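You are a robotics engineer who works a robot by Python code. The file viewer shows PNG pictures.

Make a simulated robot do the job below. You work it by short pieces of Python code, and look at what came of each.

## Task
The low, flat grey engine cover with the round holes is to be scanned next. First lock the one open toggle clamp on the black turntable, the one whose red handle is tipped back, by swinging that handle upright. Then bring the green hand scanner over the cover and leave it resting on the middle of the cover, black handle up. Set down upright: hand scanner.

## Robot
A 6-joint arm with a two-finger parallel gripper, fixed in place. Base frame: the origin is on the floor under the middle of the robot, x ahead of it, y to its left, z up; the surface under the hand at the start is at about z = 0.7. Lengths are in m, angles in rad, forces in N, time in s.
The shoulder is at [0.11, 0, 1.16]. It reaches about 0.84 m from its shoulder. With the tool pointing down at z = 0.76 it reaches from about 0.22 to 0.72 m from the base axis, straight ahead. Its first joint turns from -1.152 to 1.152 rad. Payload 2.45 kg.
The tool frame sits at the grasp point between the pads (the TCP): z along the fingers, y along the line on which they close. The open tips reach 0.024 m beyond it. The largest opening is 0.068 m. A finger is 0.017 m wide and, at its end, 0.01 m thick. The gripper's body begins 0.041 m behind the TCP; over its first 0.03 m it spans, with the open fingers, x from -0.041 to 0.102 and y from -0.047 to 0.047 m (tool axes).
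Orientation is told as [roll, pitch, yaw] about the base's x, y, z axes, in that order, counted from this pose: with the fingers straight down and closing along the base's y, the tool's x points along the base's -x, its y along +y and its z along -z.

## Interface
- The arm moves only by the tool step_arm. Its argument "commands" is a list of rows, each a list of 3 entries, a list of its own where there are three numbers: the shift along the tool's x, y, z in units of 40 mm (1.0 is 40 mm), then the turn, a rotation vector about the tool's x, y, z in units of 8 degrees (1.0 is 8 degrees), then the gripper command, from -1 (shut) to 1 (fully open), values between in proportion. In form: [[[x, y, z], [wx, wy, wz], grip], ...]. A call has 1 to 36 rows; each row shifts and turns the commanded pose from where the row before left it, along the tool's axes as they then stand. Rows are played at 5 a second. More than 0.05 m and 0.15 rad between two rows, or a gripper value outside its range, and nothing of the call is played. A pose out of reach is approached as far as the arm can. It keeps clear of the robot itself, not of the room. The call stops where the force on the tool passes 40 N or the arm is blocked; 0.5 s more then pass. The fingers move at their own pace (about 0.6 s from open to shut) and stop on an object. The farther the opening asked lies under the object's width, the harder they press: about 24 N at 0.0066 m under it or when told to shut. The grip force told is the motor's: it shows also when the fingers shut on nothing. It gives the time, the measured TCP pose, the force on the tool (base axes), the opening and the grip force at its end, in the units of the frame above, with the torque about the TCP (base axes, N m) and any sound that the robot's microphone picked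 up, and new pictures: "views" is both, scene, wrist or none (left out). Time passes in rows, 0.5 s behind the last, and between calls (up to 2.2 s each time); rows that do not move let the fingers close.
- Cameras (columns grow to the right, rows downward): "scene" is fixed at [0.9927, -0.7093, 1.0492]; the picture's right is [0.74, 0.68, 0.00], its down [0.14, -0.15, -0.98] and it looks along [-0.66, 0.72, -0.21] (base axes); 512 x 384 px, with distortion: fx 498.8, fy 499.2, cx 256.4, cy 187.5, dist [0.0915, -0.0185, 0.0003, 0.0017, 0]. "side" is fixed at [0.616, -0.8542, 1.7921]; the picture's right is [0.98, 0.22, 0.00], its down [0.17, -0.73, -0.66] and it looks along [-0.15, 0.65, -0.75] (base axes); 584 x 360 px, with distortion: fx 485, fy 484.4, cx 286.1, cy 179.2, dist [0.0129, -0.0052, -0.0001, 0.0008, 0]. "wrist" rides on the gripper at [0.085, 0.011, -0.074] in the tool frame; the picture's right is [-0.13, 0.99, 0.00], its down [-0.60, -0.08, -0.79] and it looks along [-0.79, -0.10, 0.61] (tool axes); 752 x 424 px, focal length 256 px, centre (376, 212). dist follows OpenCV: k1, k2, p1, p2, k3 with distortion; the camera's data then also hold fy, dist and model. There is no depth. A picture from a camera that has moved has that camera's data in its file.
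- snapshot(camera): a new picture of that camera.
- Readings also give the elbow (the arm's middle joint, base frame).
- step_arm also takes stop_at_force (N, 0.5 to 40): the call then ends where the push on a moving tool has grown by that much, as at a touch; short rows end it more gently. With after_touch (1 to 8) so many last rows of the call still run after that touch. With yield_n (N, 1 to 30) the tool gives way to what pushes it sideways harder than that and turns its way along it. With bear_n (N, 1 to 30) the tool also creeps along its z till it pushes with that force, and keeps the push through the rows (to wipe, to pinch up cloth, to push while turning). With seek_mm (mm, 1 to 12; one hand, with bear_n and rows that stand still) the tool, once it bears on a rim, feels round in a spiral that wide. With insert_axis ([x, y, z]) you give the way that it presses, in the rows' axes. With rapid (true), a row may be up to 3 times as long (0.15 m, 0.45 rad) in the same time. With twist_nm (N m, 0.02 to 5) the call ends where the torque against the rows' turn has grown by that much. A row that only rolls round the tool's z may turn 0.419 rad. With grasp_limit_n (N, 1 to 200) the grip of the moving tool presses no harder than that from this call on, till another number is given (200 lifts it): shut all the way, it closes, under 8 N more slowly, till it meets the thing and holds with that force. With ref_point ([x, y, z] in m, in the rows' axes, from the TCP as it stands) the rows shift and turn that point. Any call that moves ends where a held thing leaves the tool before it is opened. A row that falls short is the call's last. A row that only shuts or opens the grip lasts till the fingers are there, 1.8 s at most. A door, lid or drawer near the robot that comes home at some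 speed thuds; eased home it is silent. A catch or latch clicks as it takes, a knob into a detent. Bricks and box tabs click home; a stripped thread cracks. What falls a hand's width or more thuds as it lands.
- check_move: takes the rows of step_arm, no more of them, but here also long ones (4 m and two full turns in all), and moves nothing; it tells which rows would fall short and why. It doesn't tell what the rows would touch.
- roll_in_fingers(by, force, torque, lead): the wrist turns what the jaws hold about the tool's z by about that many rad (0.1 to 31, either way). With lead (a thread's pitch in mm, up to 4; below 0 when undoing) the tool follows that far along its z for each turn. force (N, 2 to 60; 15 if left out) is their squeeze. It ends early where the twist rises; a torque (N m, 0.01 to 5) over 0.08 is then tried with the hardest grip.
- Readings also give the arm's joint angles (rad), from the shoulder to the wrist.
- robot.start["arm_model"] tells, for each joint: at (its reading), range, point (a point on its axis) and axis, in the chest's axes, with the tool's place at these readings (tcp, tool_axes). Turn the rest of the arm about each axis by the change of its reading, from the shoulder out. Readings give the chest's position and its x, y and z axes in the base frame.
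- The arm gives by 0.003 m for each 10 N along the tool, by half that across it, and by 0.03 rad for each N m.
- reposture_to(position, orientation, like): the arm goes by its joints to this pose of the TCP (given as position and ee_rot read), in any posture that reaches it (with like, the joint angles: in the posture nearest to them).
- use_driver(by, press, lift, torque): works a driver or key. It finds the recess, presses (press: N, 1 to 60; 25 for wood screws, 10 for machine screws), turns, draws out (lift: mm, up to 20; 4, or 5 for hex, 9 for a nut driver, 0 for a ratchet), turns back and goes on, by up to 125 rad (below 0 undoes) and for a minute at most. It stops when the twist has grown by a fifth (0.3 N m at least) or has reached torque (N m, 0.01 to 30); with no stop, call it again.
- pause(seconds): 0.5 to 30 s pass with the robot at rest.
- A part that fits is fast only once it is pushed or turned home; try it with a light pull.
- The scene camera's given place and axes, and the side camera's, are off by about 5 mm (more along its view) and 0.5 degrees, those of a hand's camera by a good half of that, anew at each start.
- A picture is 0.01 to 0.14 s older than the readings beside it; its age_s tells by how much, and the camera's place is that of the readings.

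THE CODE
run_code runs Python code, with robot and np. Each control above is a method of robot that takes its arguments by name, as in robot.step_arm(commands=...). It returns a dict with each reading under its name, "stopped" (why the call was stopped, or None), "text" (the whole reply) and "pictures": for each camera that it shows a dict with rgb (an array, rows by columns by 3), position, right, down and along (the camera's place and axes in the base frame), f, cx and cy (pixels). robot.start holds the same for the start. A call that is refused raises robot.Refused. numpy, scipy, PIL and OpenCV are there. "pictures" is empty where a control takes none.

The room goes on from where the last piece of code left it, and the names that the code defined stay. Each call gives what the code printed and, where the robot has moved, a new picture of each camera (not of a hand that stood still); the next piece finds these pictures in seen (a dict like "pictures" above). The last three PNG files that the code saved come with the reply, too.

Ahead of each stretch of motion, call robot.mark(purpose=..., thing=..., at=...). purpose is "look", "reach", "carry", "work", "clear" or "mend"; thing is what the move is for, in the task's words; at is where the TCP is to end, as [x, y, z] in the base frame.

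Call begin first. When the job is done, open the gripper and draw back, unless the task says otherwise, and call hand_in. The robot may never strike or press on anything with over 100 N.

Request:
begin()

```text
The code runs in /workdir/runs/start0.
clock: 0.0
position: [0.4927, 0.0098, 1.0888]
ee_rot: [0.002, -0.003, 0.0]
wrist_force: [0.7, 0.6, -0.3]
moment: [0.03, -0.01, 0.01]
grip_width: 0.0679
grasp_force: 0.0
joint angles: [-0.024, 0.23, 0.0, 2.032, 0.0, 0.878, 0.023]
elbow: [0.2091, 0.0027, 1.4598]
chest position: [0.1092, 0.0003, 1.1601]
chest axes: [[1.0, 0.0, 0.0], [0.0, 1.0, 0.0], [0.0, 0.0, 1.0]]
at 0 s; pictures: scene, wrist, side
```

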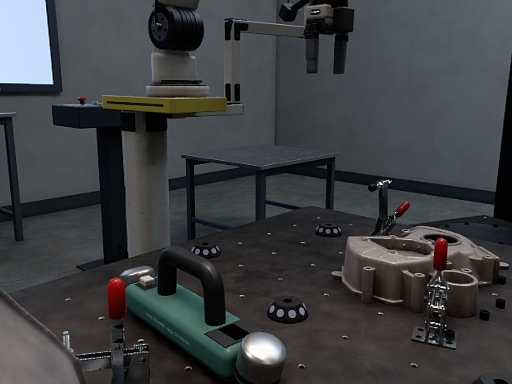

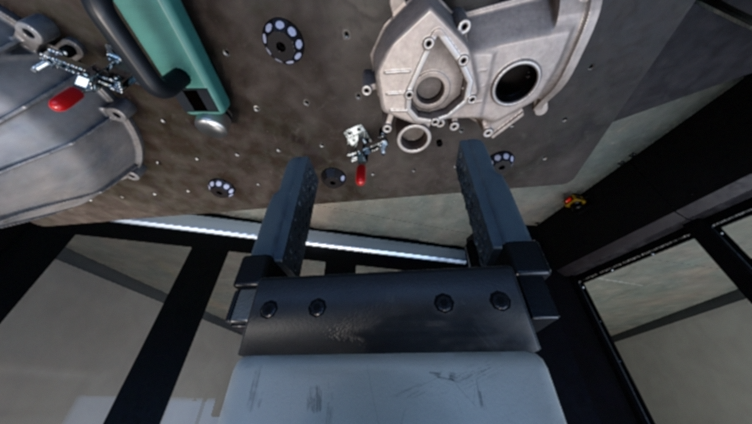

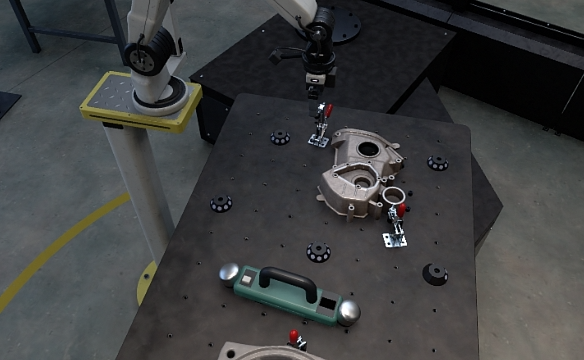

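```python
import numpy as np, cv2
from PIL import Image
S=robot.start
print(S.keys())
for k,v in S.items():
    if k not in('pictures',): print(k,v)
for c,p in S['pictures'].items():
    print(c,{k:(v if k!='rgb' else v.shape) for k,v in p.items()})
def crop(p,box,scale,name,gam=1.0):
    im=np.asarray(p['rgb'])
    if gam!=1: im=(255*(im/255.)**gam).astype(np.uint8)
    x0,y0,x1,y1=box
    c=cv2.resize(im[y0:y1,x0:x1],None,fx=scale,fy=scale,interpolation=cv2.INTER_CUBIC)
    Image.fromarray(c).save(name)
P=S['pictures']
crop(P['scene'],(340,160,460,260),8,'a.png',.7)
crop(P['side'],(280,85,420,260),6,'b.png',.7)
crop(P['scene'],(0,0,512,384),2,'c.png',.7)
```

```text
dict_keys(['stopped', 'text', 'clock', 'position', 'ee_rot', 'wrist_force', 'moment', 'grip_width', 'grasp_force', 'joint angles', 'elbow', 'chest position', 'chest axes', 'pictures', 'arm_model'])
stopped None
text clock: 0.0
position: [0.4927, 0.0098, 1.0888]
ee_rot: [0.002, -0.003, 0.0]
wrist_force: [0.7, 0.6, -0.3]
moment: [0.03, -0.01, 0.01]
grip_width: 0.0679
grasp_force: 0.0
joint angles: [-0.024, 0.23, 0.0, 2.032, 0.0, 0.878, 0.023]
elbow: [0.2091, 0.0027, 1.4598]
chest position: [0.1092, 0.0003, 1.1601]
chest axes: [[1.0, 0.0, 0.0], [0.0, 1.0, 0.0], [0.0, 0.0, 1.0]]
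clock 0.0
position [0.4927, 0.0098, 1.0888]
ee_rot [0.002, -0.003, 0.0]
wrist_force [0.7, 0.6, -0.3]
moment [0.03, -0.01, 0.01]
grip_width 0.0679
grasp_force 0.0
joint angles [-0.024, 0.23, 0.0, 2.032, 0.0, 0.878, 0.023]
elbow [0.2091, 0.0027, 1.4598]
chest position [0.1092, 0.0003, 1.1601]
chest axes [[1.0, 0.0, 0.0], [0.0, 1.0, 0.0], [0.0, 0.0, 1.0]]
arm_model {'at': [-0.02374, 0.23056, 0.0, 2.03104, 0.0, 0.8779, 0.02304], 'range': [[-1.11701, 1.11701], [-0.31416, 2.70526], [0.0, 0.0], [0.03491, 2.56563], [-2.86234, 2.86234], [-2.00713, 2.00713], [-3.00197, 3.00197]], 'point': [[0.0, 0.0, -0.118], [0.0, 0.0, 0.0], [0.0217, 0.0005, 0.0925], [0.1003, 0.0024, 0.3019], [0.2031, 0.0048, 0.254], [0.383, 0.0091, 0.1053], [0.3831, 0.0091, 0.0393]], 'axis': [[0.0, 0.0, -1.0], [-0.0237, 0.9997, 0.0], [0.0, 0.0, 0.0], [-0.0237, 0.9997, 0.0], [0.7705, 0.0183, -0.6372], [-0.0237, 0.9997, 0.0], [0.0021, 0.0, -1.0]], 'slides': [False, False, False, False, False, False, False], 'tcp': [0.3833, 0.0091, -0.0717], 'tool_axes': [[-1.0, -0.0007, -0.0021], [-0.0007, 1.0, 0.0], [0.0021, 0.0, -1.0]]}
scene {'position': array([ 0.9927, -0.7093,  1.0492]), 'right': array([0.7361, 0.6769, 0.    ]), 'down': array([ 0.1394, -0.1516, -0.9786]), 'along': array([-0.6624,  0.7203, -0.206 ]), 'f': 498.8, 'cx': 256.4, 'cy': 187.5, 'fy': 499.2, 'dist': array([ 0.0915, -0.0185,  0.0003,  0.0017,  0.    ]), 'model': 'radial', 'age_s': 0.061, 'rgb': (384, 512, 3)}
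wrist {'position': array([0.4094, 0.0215, 1.1623]), 'right': array([ 1.279e-01,  9.918e-01, -3.000e-04]), 'down': array([ 0.6026, -0.0775,  0.7943]), 'along': array([ 0.7877, -0.1018, -0.6076]), 'f': 255.6, 'cx': 376.0, 'cy': 212.0, 'age_s': 0.025, 'rgb': (424, 752, 3)}
side {'position': array([ 0.616 , -0.8542,  1.7921]), 'right': array([0.9752, 0.2212, 0.    ]), 'down': array([ 0.1656, -0.7303, -0.6628]), 'along': array([-0.1466,  0.6463, -0.7488]), 'f': 485.0, 'cx': 286.1, 'cy': 179.2, 'fy': 484.4, 'dist': array([ 0.0129, -0.0052, -0.0001,  0.0008,  0.    ]), 'model': 'radial', 'age_s': 0.104, 'rgb': (360, 584, 3)}
at 0 s; pictures: a.png, b.png, c.png
```

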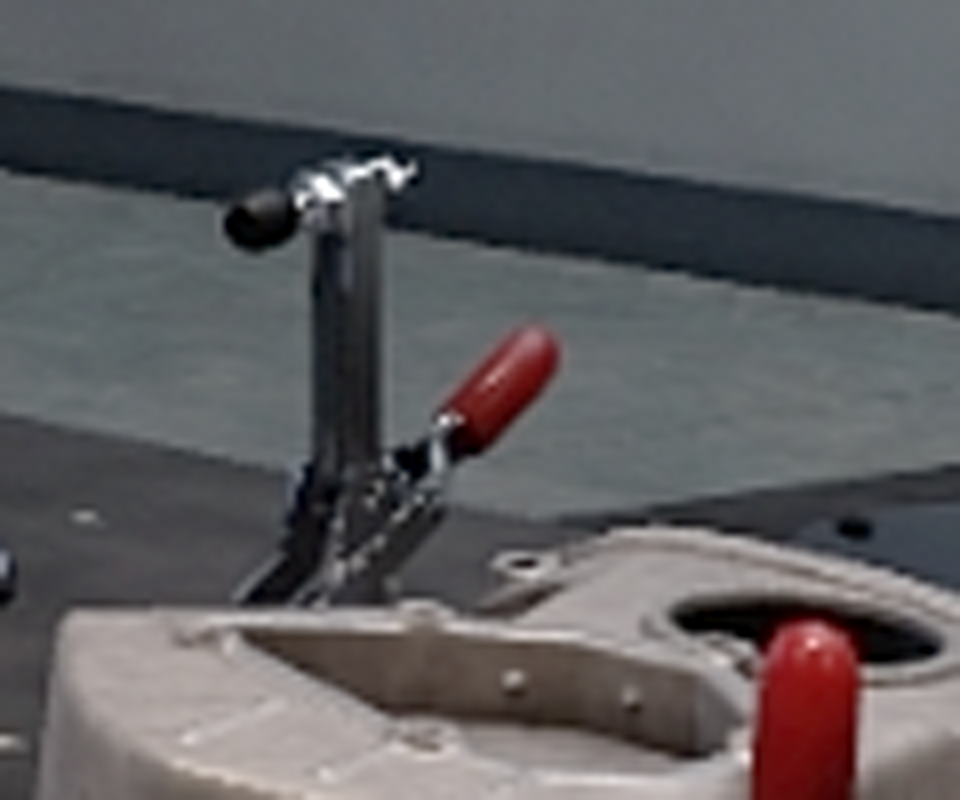

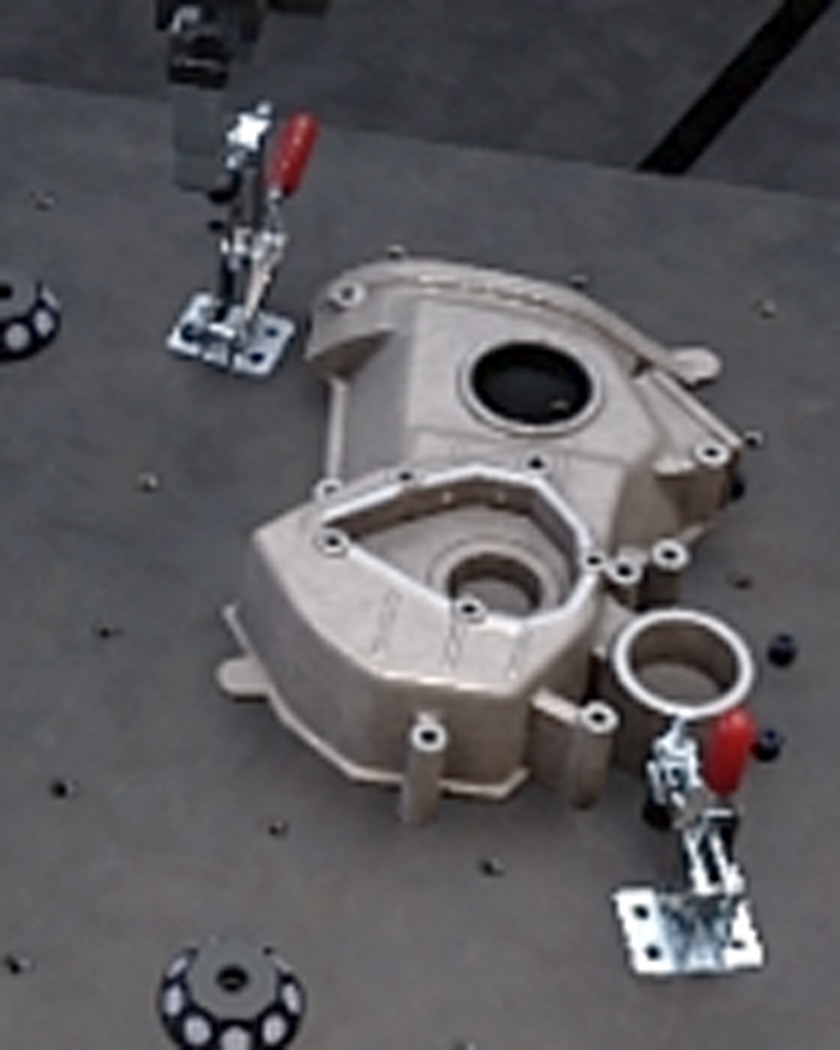

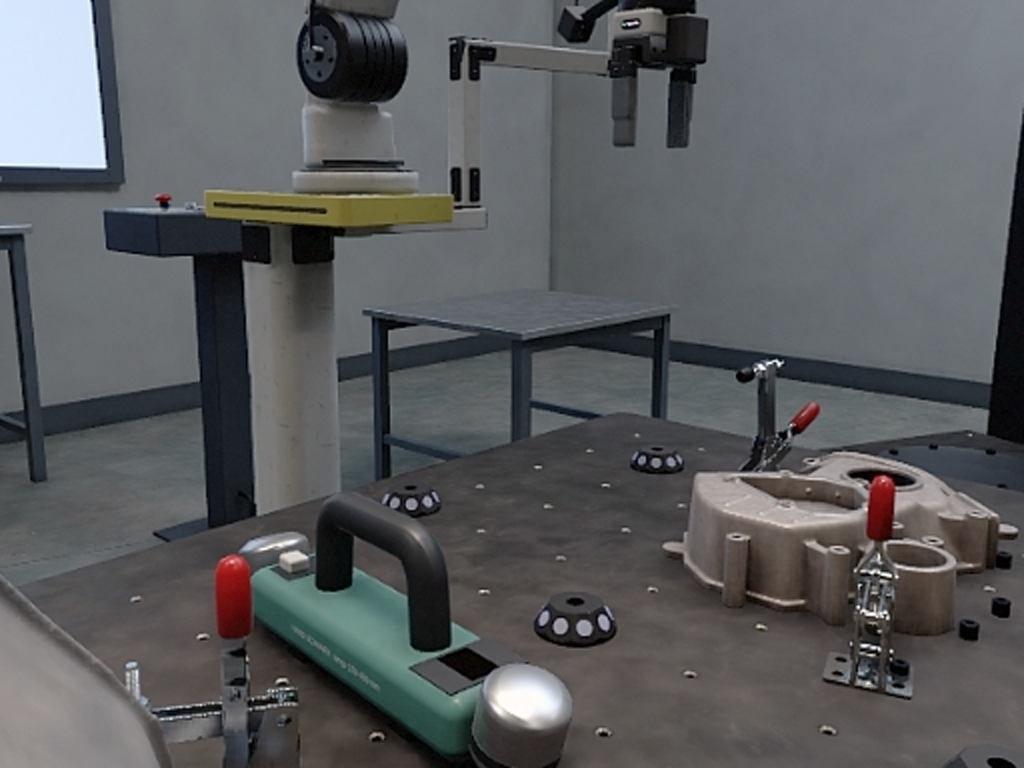

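```python
def avg(cam,n=12):
    ims=[];p=None
    for i in range(n):
        r=robot.snapshot(camera=cam); p=r['pictures'][cam]; ims.append(np.asarray(p['rgb']).astype(float))
    p=dict(p); p['rgb']=np.mean(ims,0).round().astype(np.uint8); return p
A={c:avg(c) for c in ['scene','side','wrist']}
def K(p): return np.array([[p['f'],0,p['cx']],[0,p.get('fy',p['f']),p['cy']],[0,0,1.]])
def Rm(p): return np.array([p['right'],p['down'],p['along']],float)
def ray(p,uv):
    d=np.array(p.get('dist',np.zeros(5)),float)
    x=cv2.undistortPoints(np.array([[uv]],float),K(p),d)[0,0]
    v=Rm(p).T@np.array([x[0],x[1],1]); return np.array(p['position'],float),v/np.linalg.norm(v)
def proj(p,X):
    X=np.atleast_2d(np.array(X,float)); Y=(X-p['position'])@Rm(p).T
    d=np.array(p.get('dist',np.zeros(5)),float)
    return cv2.projectPoints(Y,np.zeros(3),np.zeros(3),K(p),d)[0][:,0]
def tri(*obs):
    M=np.zeros((3,3));b=np.zeros(3)
    for p,uv in obs:
        o,v=ray(p,uv);Q=np.eye(3)-np.outer(v,v);M+=Q;b+=Q@o
    X=np.linalg.solve(M,b)
    return X.round(4),[(proj(p,X)[0]-uv).round(1) for p,uv in obs]
def onz(p,uv,z):
    o,v=ray(p,uv);return (o+v*(z-o[2])/v[2]).round(4)
def gcrop(p,box,scale,name,gam=.7,step=10,pts=None):
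    im=np.asarray(p['rgb']); im=(255*(im/255.)**gam).astype(np.uint8)
    x0,y0,x1,y1=box
    c=cv2.resize(im[y0:y1,x0:x1],None,fx=scale,fy=scale,interpolation=cv2.INTER_LANCZOS4).copy()
    for x in range((x0//step+1)*step,x1,step):
        X=int((x-x0+.5)*scale);cv2.line(c,(X,0),(X,8),(255,255,0),1);cv2.putText(c,str(x),(X-12,22),0,.4,(255,255,0),1)
        for y in range((y0//step+1)*step,y1,step):
            cv2.circle(c,(X,int((y-y0+.5)*scale)),1,(255,255,0),-1)
    for y in range((y0//step+1)*step,y1,step):
        Y=int((y-y0+.5)*scale);cv2.line(c,(0,Y),(8,Y),(255,255,0),1);cv2.putText(c,str(y),(10,Y+4),0,.4,(255,255,0),1)
    if pts is not None:
        for u,v in proj(p,pts):
            cv2.circle(c,(int((u-x0+.5)*scale),int((v-y0+.5)*scale)),3,(0,255,0),-1)
    Image.fromarray(c).save(name)
gcrop(A['scene'],(350,165,430,245),12,'a.png')
gcrop(A['side'],(290,90,360,160),14,'b.png')
gcrop(A['wrist'],(0,0,752,260),2,'c.png',gam=.9,step=50)
```

```text
at 0 s; pictures: a.png, b.png, c.png
```

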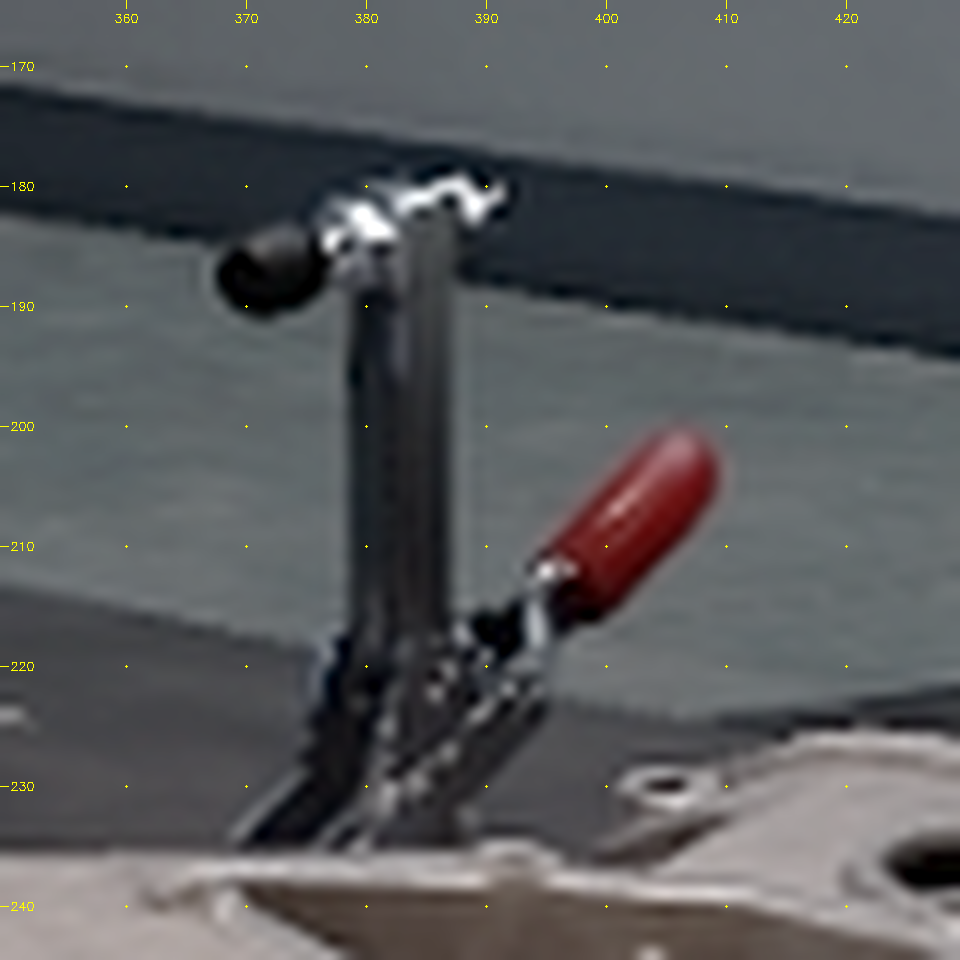

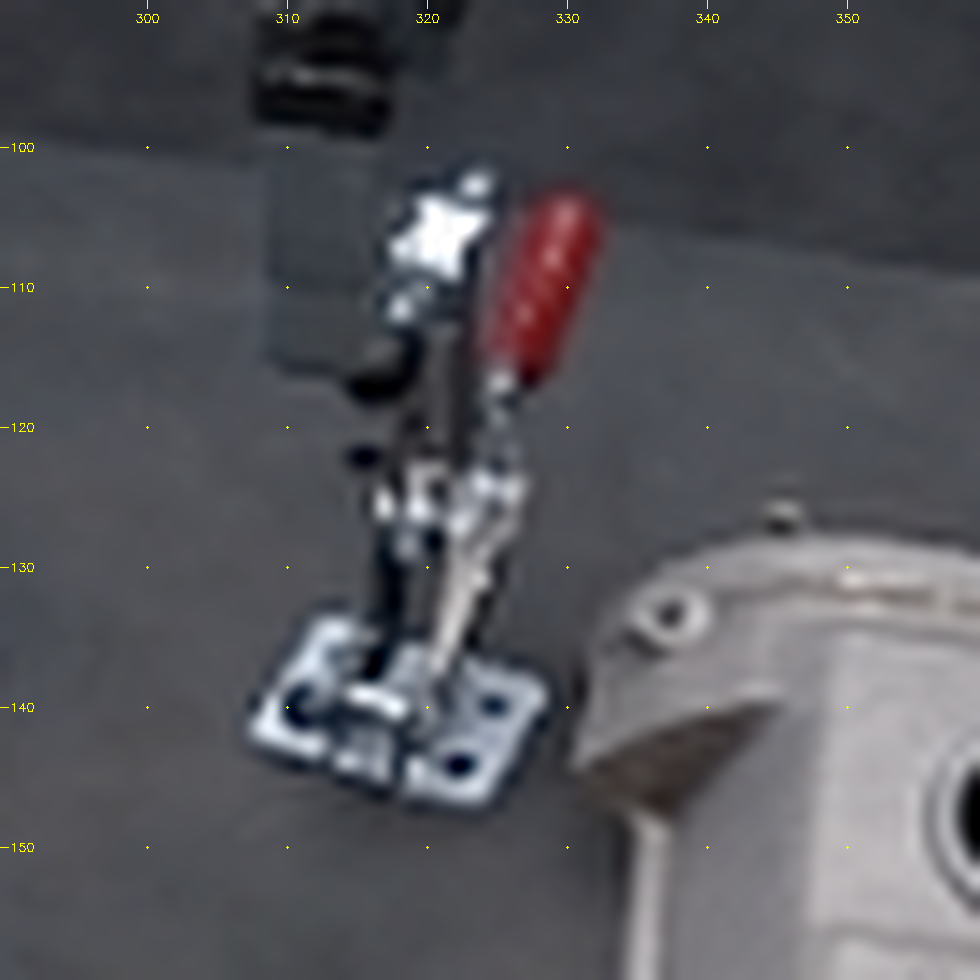

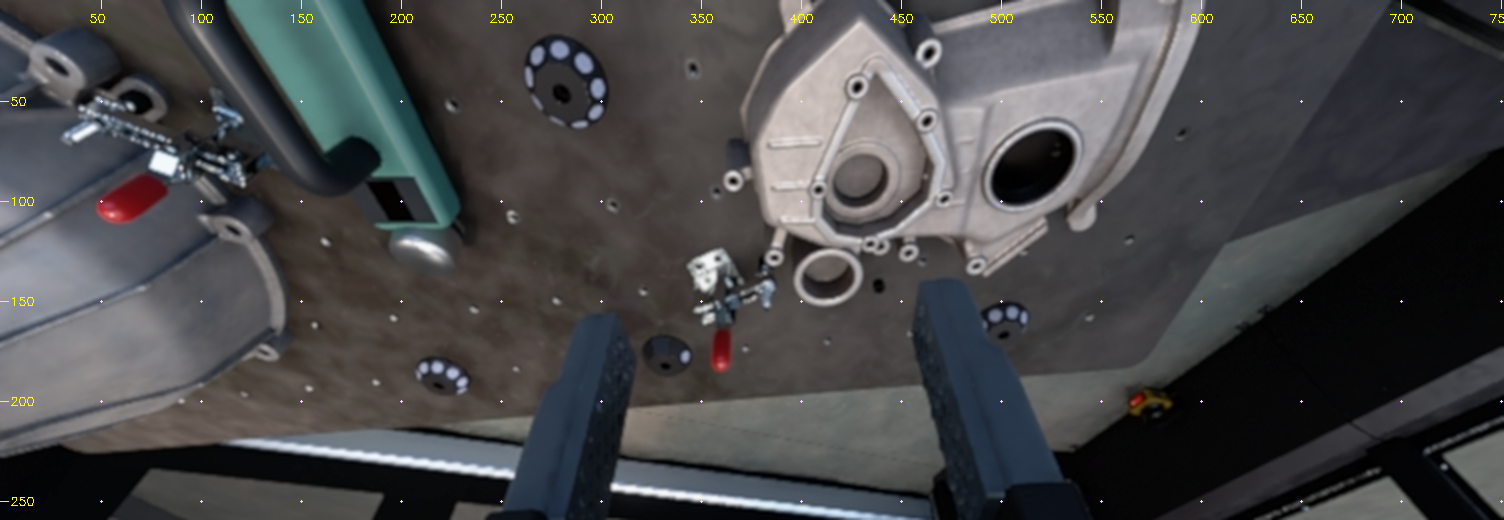

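```python
sc,sd,wr=A['scene'],A['side'],A['wrist']
print('tip sphere',tri((sc,(405.6,203.8)),(sd,(329.8,105.8))))
print('grip bottom',tri((sc,(397.2,213.2)),(sd,(326.4,115.3))))
print('rubber',tri((sc,(371.5,187.3)),(sd,(316.8,115.6))))
print('bar top',tri((sc,(383.5,182)),(sd,(321,106.3))))
print('bolt end',tri((sc,(390.5,180.5)),(sd,(323.6,102.5))))
for uv in [(307.2,142),(324,147),(328.6,138.4),(312.5,133.3)]: print(onz(sd,uv,.703))
gcrop(sc,(400,230,480,355),8,'a.png')
gcrop(sd,(370,195,425,255),16,'b.png')
gcrop(sc,(50,265,170,384),8,'c.png')
```

```text
tip sphere (array([0.4817, 0.3624, 0.7734]), [array([ 1.5, -0.7]), array([-1. ,  0.6])])
grip bottom (array([0.4764, 0.3347, 0.7553]), [array([ 1.6, -0.7]), array([-1. ,  0.7])])
rubber (array([0.4584, 0.2446, 0.8272]), [array([ 1.4, -0.7]), array([-0.9,  0.7])])
bar top (array([0.4646, 0.2829, 0.8338]), [array([ 1.1, -0.5]), array([-0.7,  0.5])])
bolt end (array([0.47  , 0.3024, 0.8346]), [array([ 0.7, -0.3]), array([-0.4,  0.3])])
[0.4336 0.2569 0.703 ]
[0.4902 0.2463 0.703 ]
[0.4979 0.2886 0.703 ]
[0.4426 0.3008 0.703 ]
at 0 s; pictures: a.png, b.png, c.png
```

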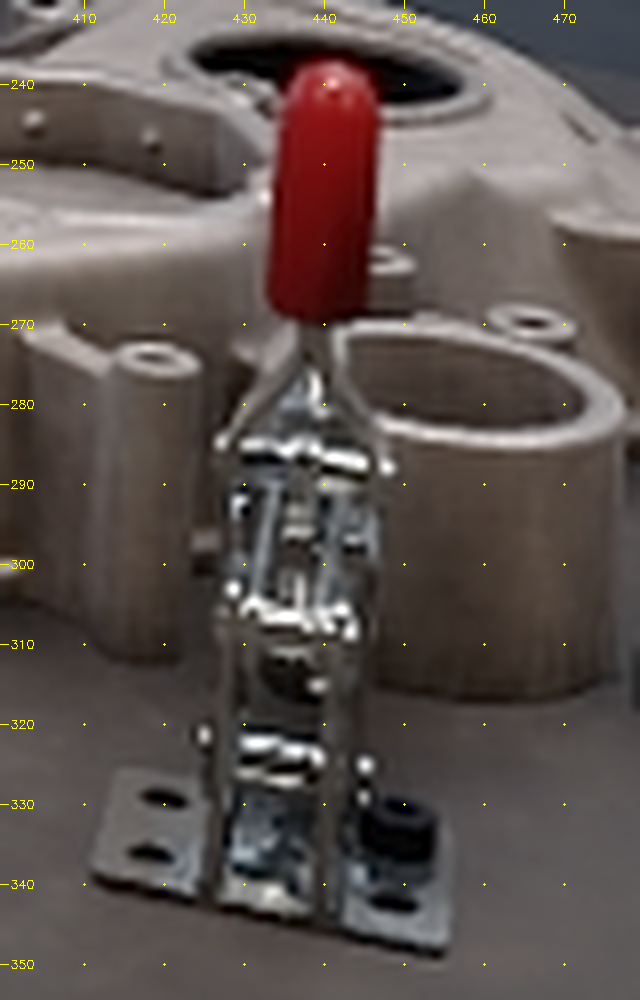

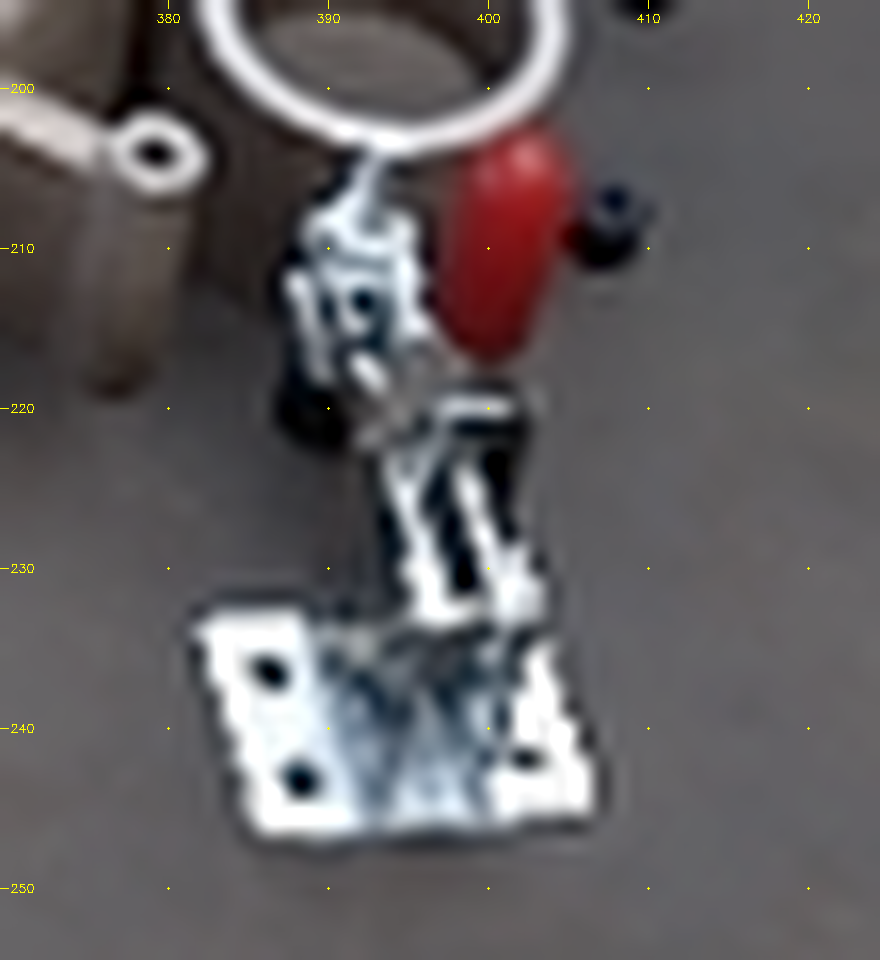

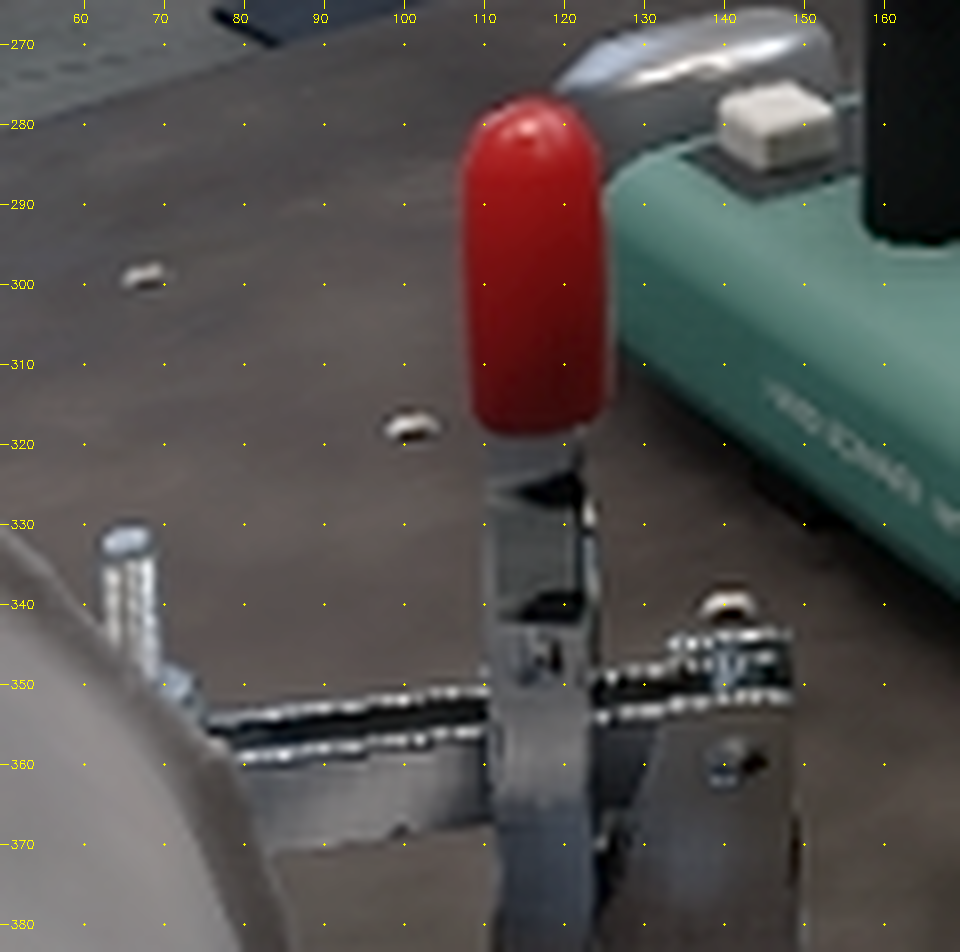

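```python
print('c2 tip sphere',tri((sc,(440.8,243)),(sd,(402,205.6)),(wr,(360.2,181))))
print('c2 tip sphere',tri((sc,(440.8,243)),(sd,(402,205.6))))
print('c2 holes',tri((sc,(420,329.2)),(sd,(386.3,236.4))),tri((sc,(418.5,336.2)),(sd,(388.3,243.2))),tri((sc,(448.7,342.3)),(sd,(402.4,241.7))))
print('c2 corners',tri((sc,(410.7,338.6)),(sd,(385.2,246.7))),tri((sc,(455.4,347.8)),(sd,(406.8,245.2))))
gcrop(sc,(110,235,300,384),6,'a.png')
gcrop(sd,(210,250,370,360),7,'b.png')
gcrop(sc,(325,210,512,330),6,'c.png')
```

```text
c2 tip sphere (array([ 0.7327, -0.0508,  0.8352]), [array([ 2.1, -1.7]), array([0.3, 0.2]), array([-1. , -1.9])])
c2 tip sphere (array([ 0.7311, -0.0496,  0.8327]), [array([ 1.1, -0.4]), array([-0.5,  0.3])])
c2 holes (array([ 0.7127, -0.0566,  0.7015]), [array([ 1. , -0.4]), array([-0.5,  0.3])]) (array([ 0.72  , -0.0775,  0.7015]), [array([ 0.9, -0.3]), array([-0.4,  0.3])]) (array([ 0.7563, -0.0643,  0.7014]), [array([ 1.1, -0.4]), array([-0.5,  0.3])])
c2 corners (array([ 0.7135, -0.0887,  0.6995]), [array([ 0.5, -0.2]), array([-0.2,  0.2])]) (array([ 0.7685, -0.0733,  0.7018]), [array([ 1. , -0.4]), array([-0.5,  0.3])])
at 0 s; pictures: a.png, b.png, c.png
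```

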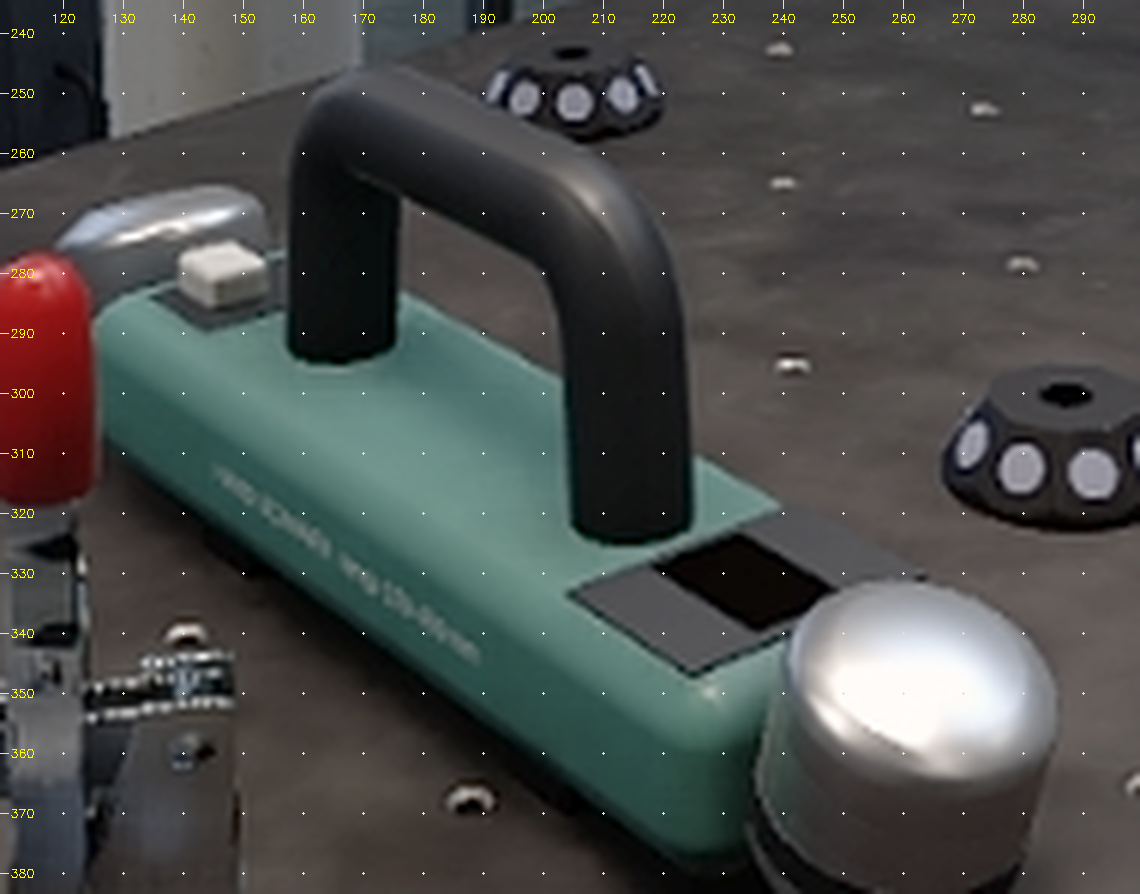

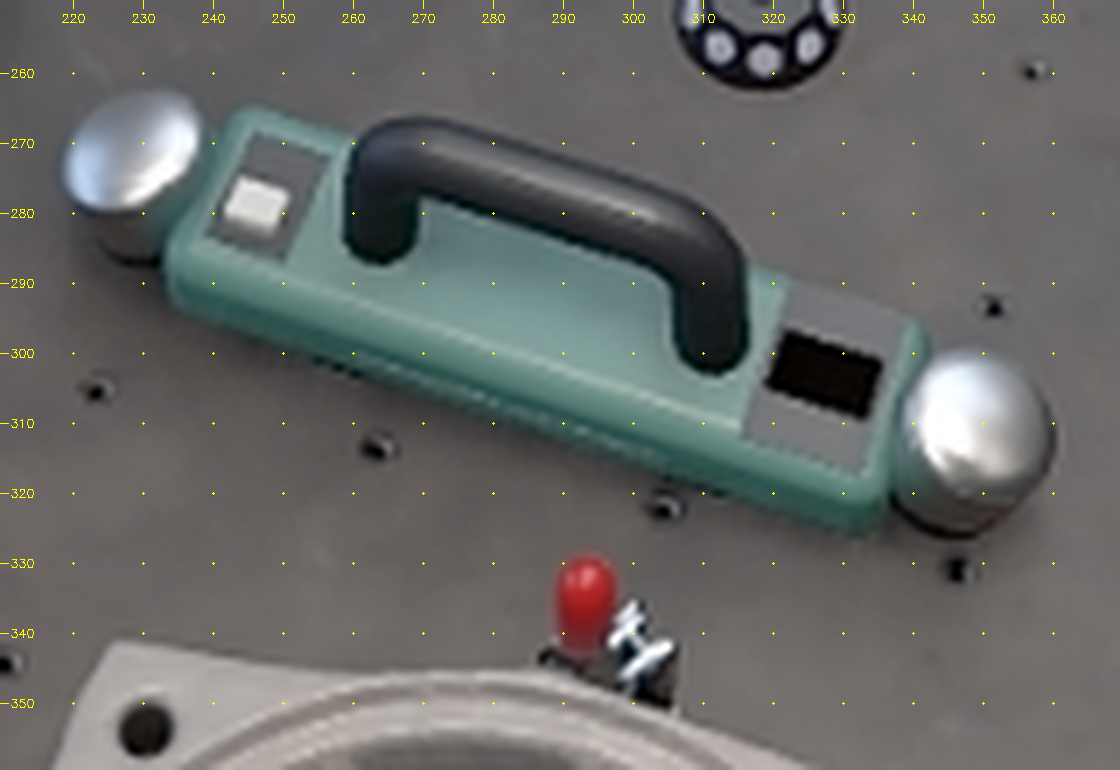

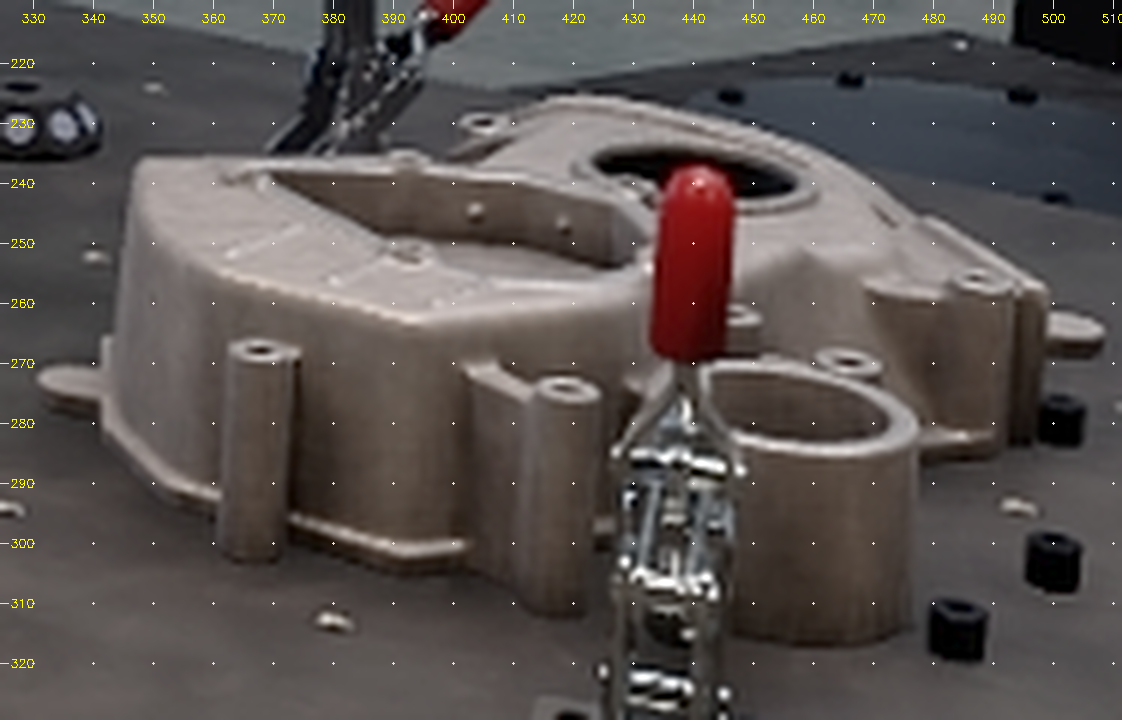

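```python
gcrop(sd,(305,115,425,230),9,'a.png')
gcrop(sd,(130,90,490,360),3,'b.png',step=20)
gcrop(wr,(340,0,610,190),5,'c.png',gam=1)
```

```text
at 0 s; pictures: a.png, b.png, c.png
```

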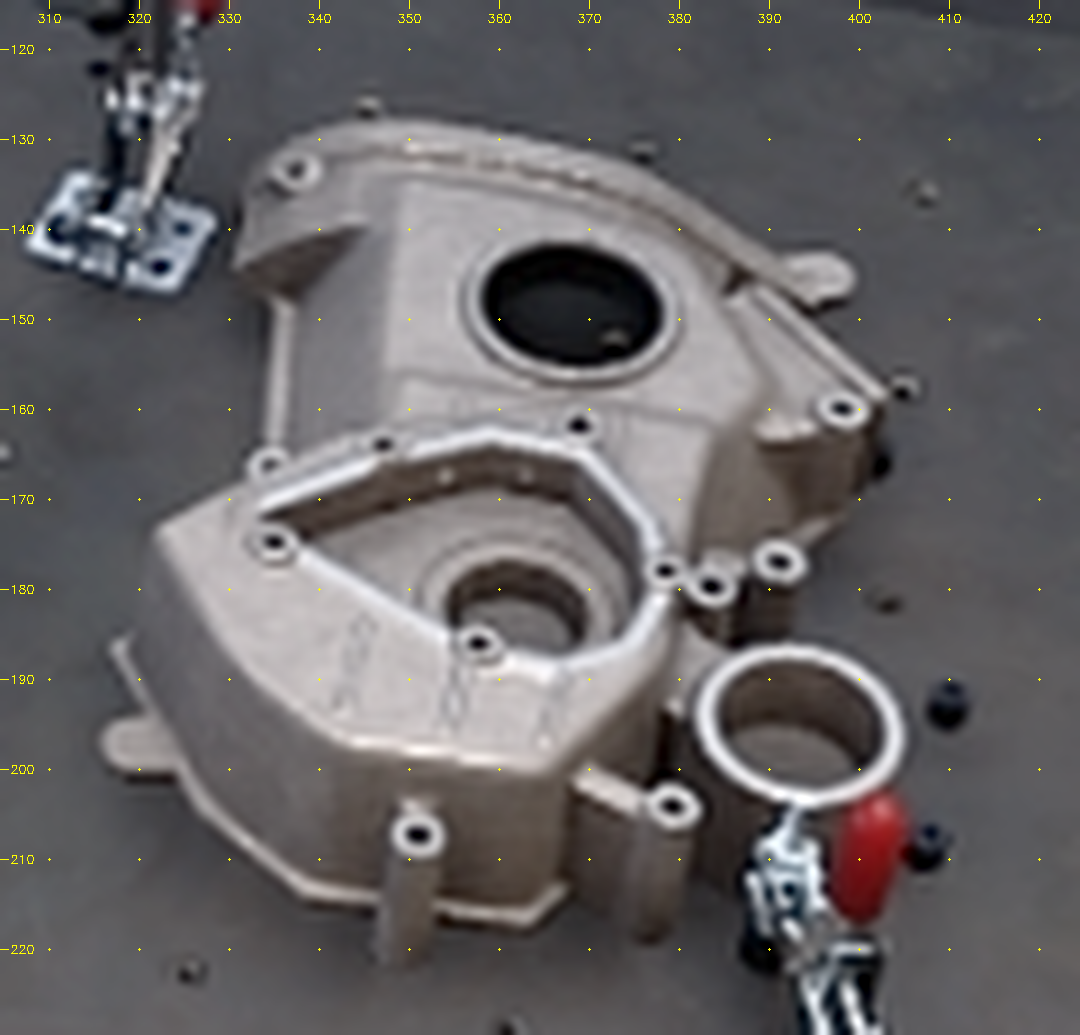

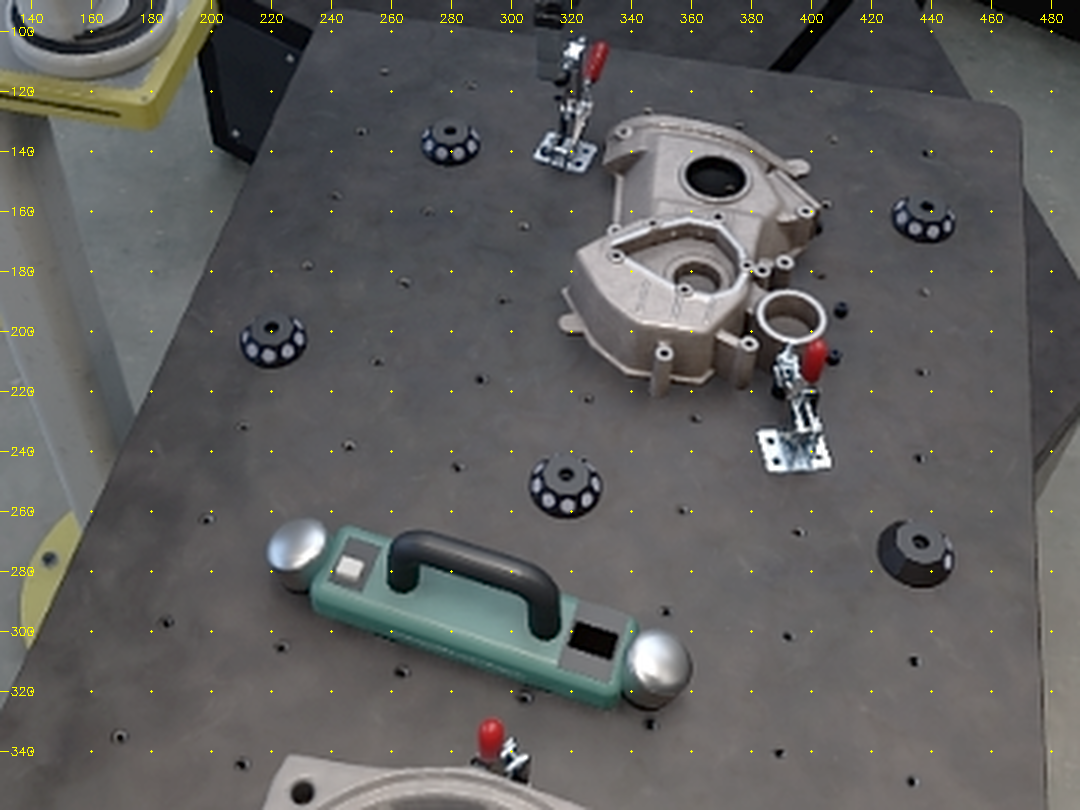

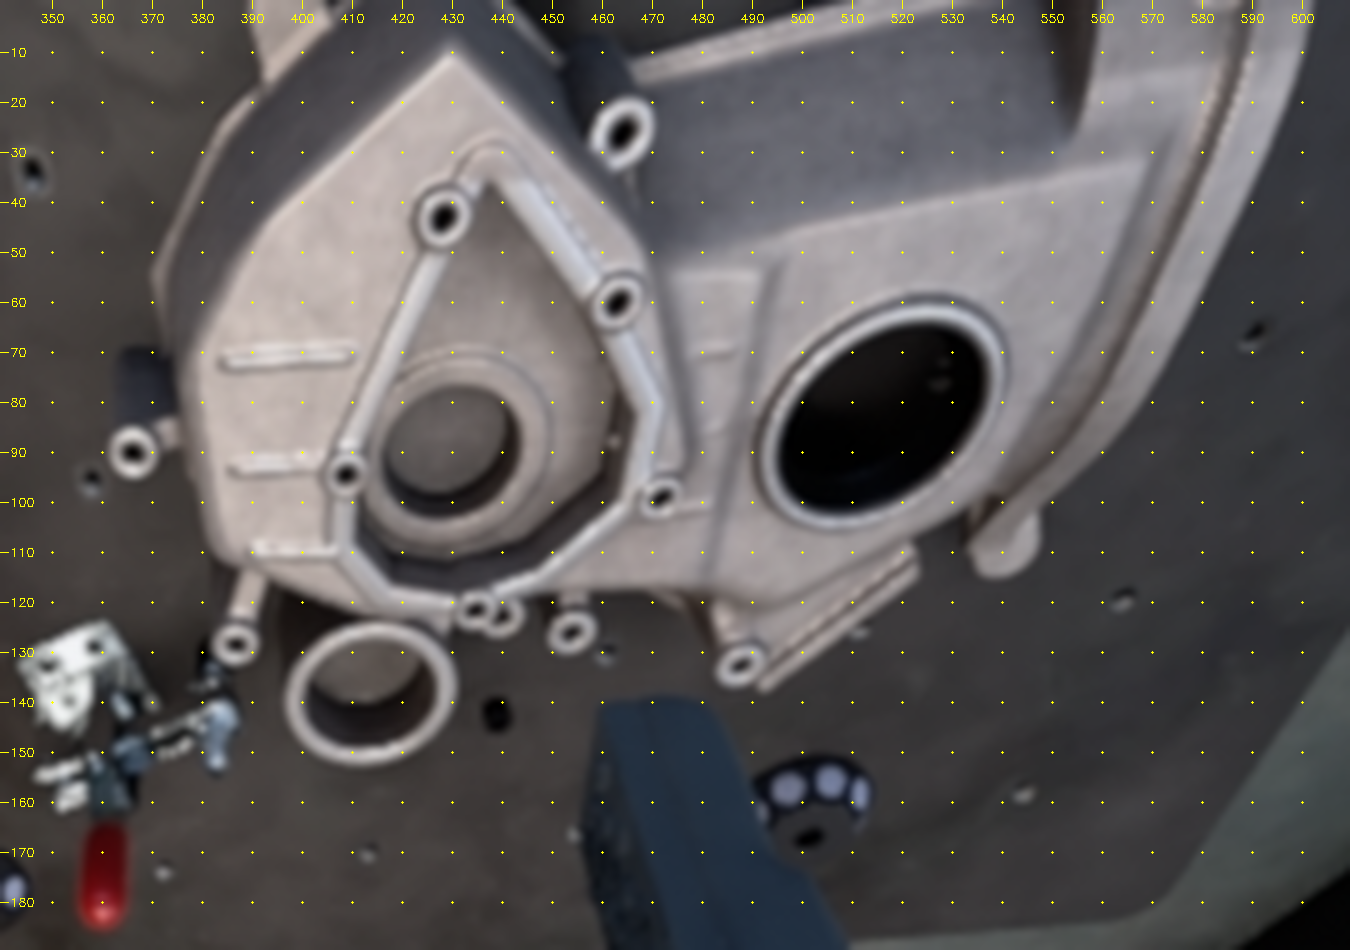

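```python
T=np.array(S['position'])
tips=[T+np.array([sx*.0085,sy*w,-.024]) for sx in(-1,1) for sy in (-1,1) for w in(.034,.044)]
gcrop(sc,(270,0,365,85),11,'a.png',pts=tips)
gcrop(sd,(260,35,350,125),11,'b.png',pts=tips,gam=.5)
gcrop(wr,(180,0,520,210),4,'c.png',pts=tips)
print(np.c_[np.array(tips),proj(sc,tips),proj(sd,tips),proj(wr,tips)].round(3))
```

```text
[[ 4.84000e-01 -2.40000e-02  1.06500e+00  3.10719e+02  7.21320e+01
   3.10387e+02  1.14938e+02  3.01640e+02  1.52003e+02]
 [ 4.84000e-01 -3.40000e-02  1.06500e+00  3.07043e+02  7.20650e+01
   3.09548e+02  1.17795e+02  2.81780e+02  1.54096e+02]
 [ 4.84000e-01  4.40000e-02  1.06500e+00  3.34153e+02  7.25380e+01
   3.15843e+02  9.63600e+01  4.45944e+02  1.36796e+02]
 [ 4.84000e-01  5.40000e-02  1.06500e+00  3.37387e+02  7.25900e+01
   3.16610e+02  9.37470e+01  4.68633e+02  1.34405e+02]
 [ 5.01000e-01 -2.40000e-02  1.06500e+00  3.19194e+02  7.19510e+01
   3.17771e+02  1.16032e+02  3.13031e+02  1.77126e+02]
 [ 5.01000e-01 -3.40000e-02  1.06500e+00  3.15539e+02  7.18830e+01
   3.16973e+02  1.18903e+02  2.95024e+02  1.78828e+02]
 [ 5.01000e-01  4.40000e-02  1.06500e+00  3.42485e+02  7.23570e+01
   3.22956e+02  9.73710e+01  4.42998e+02  1.64839e+02]
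 [ 5.01000e-01  5.40000e-02  1.06500e+00  3.45697e+02  7.24100e+01
   3.23685e+02  9.47470e+01  4.63294e+02  1.62920e+02]]
at 0 s; pictures: a.png, b.png, c.png
```

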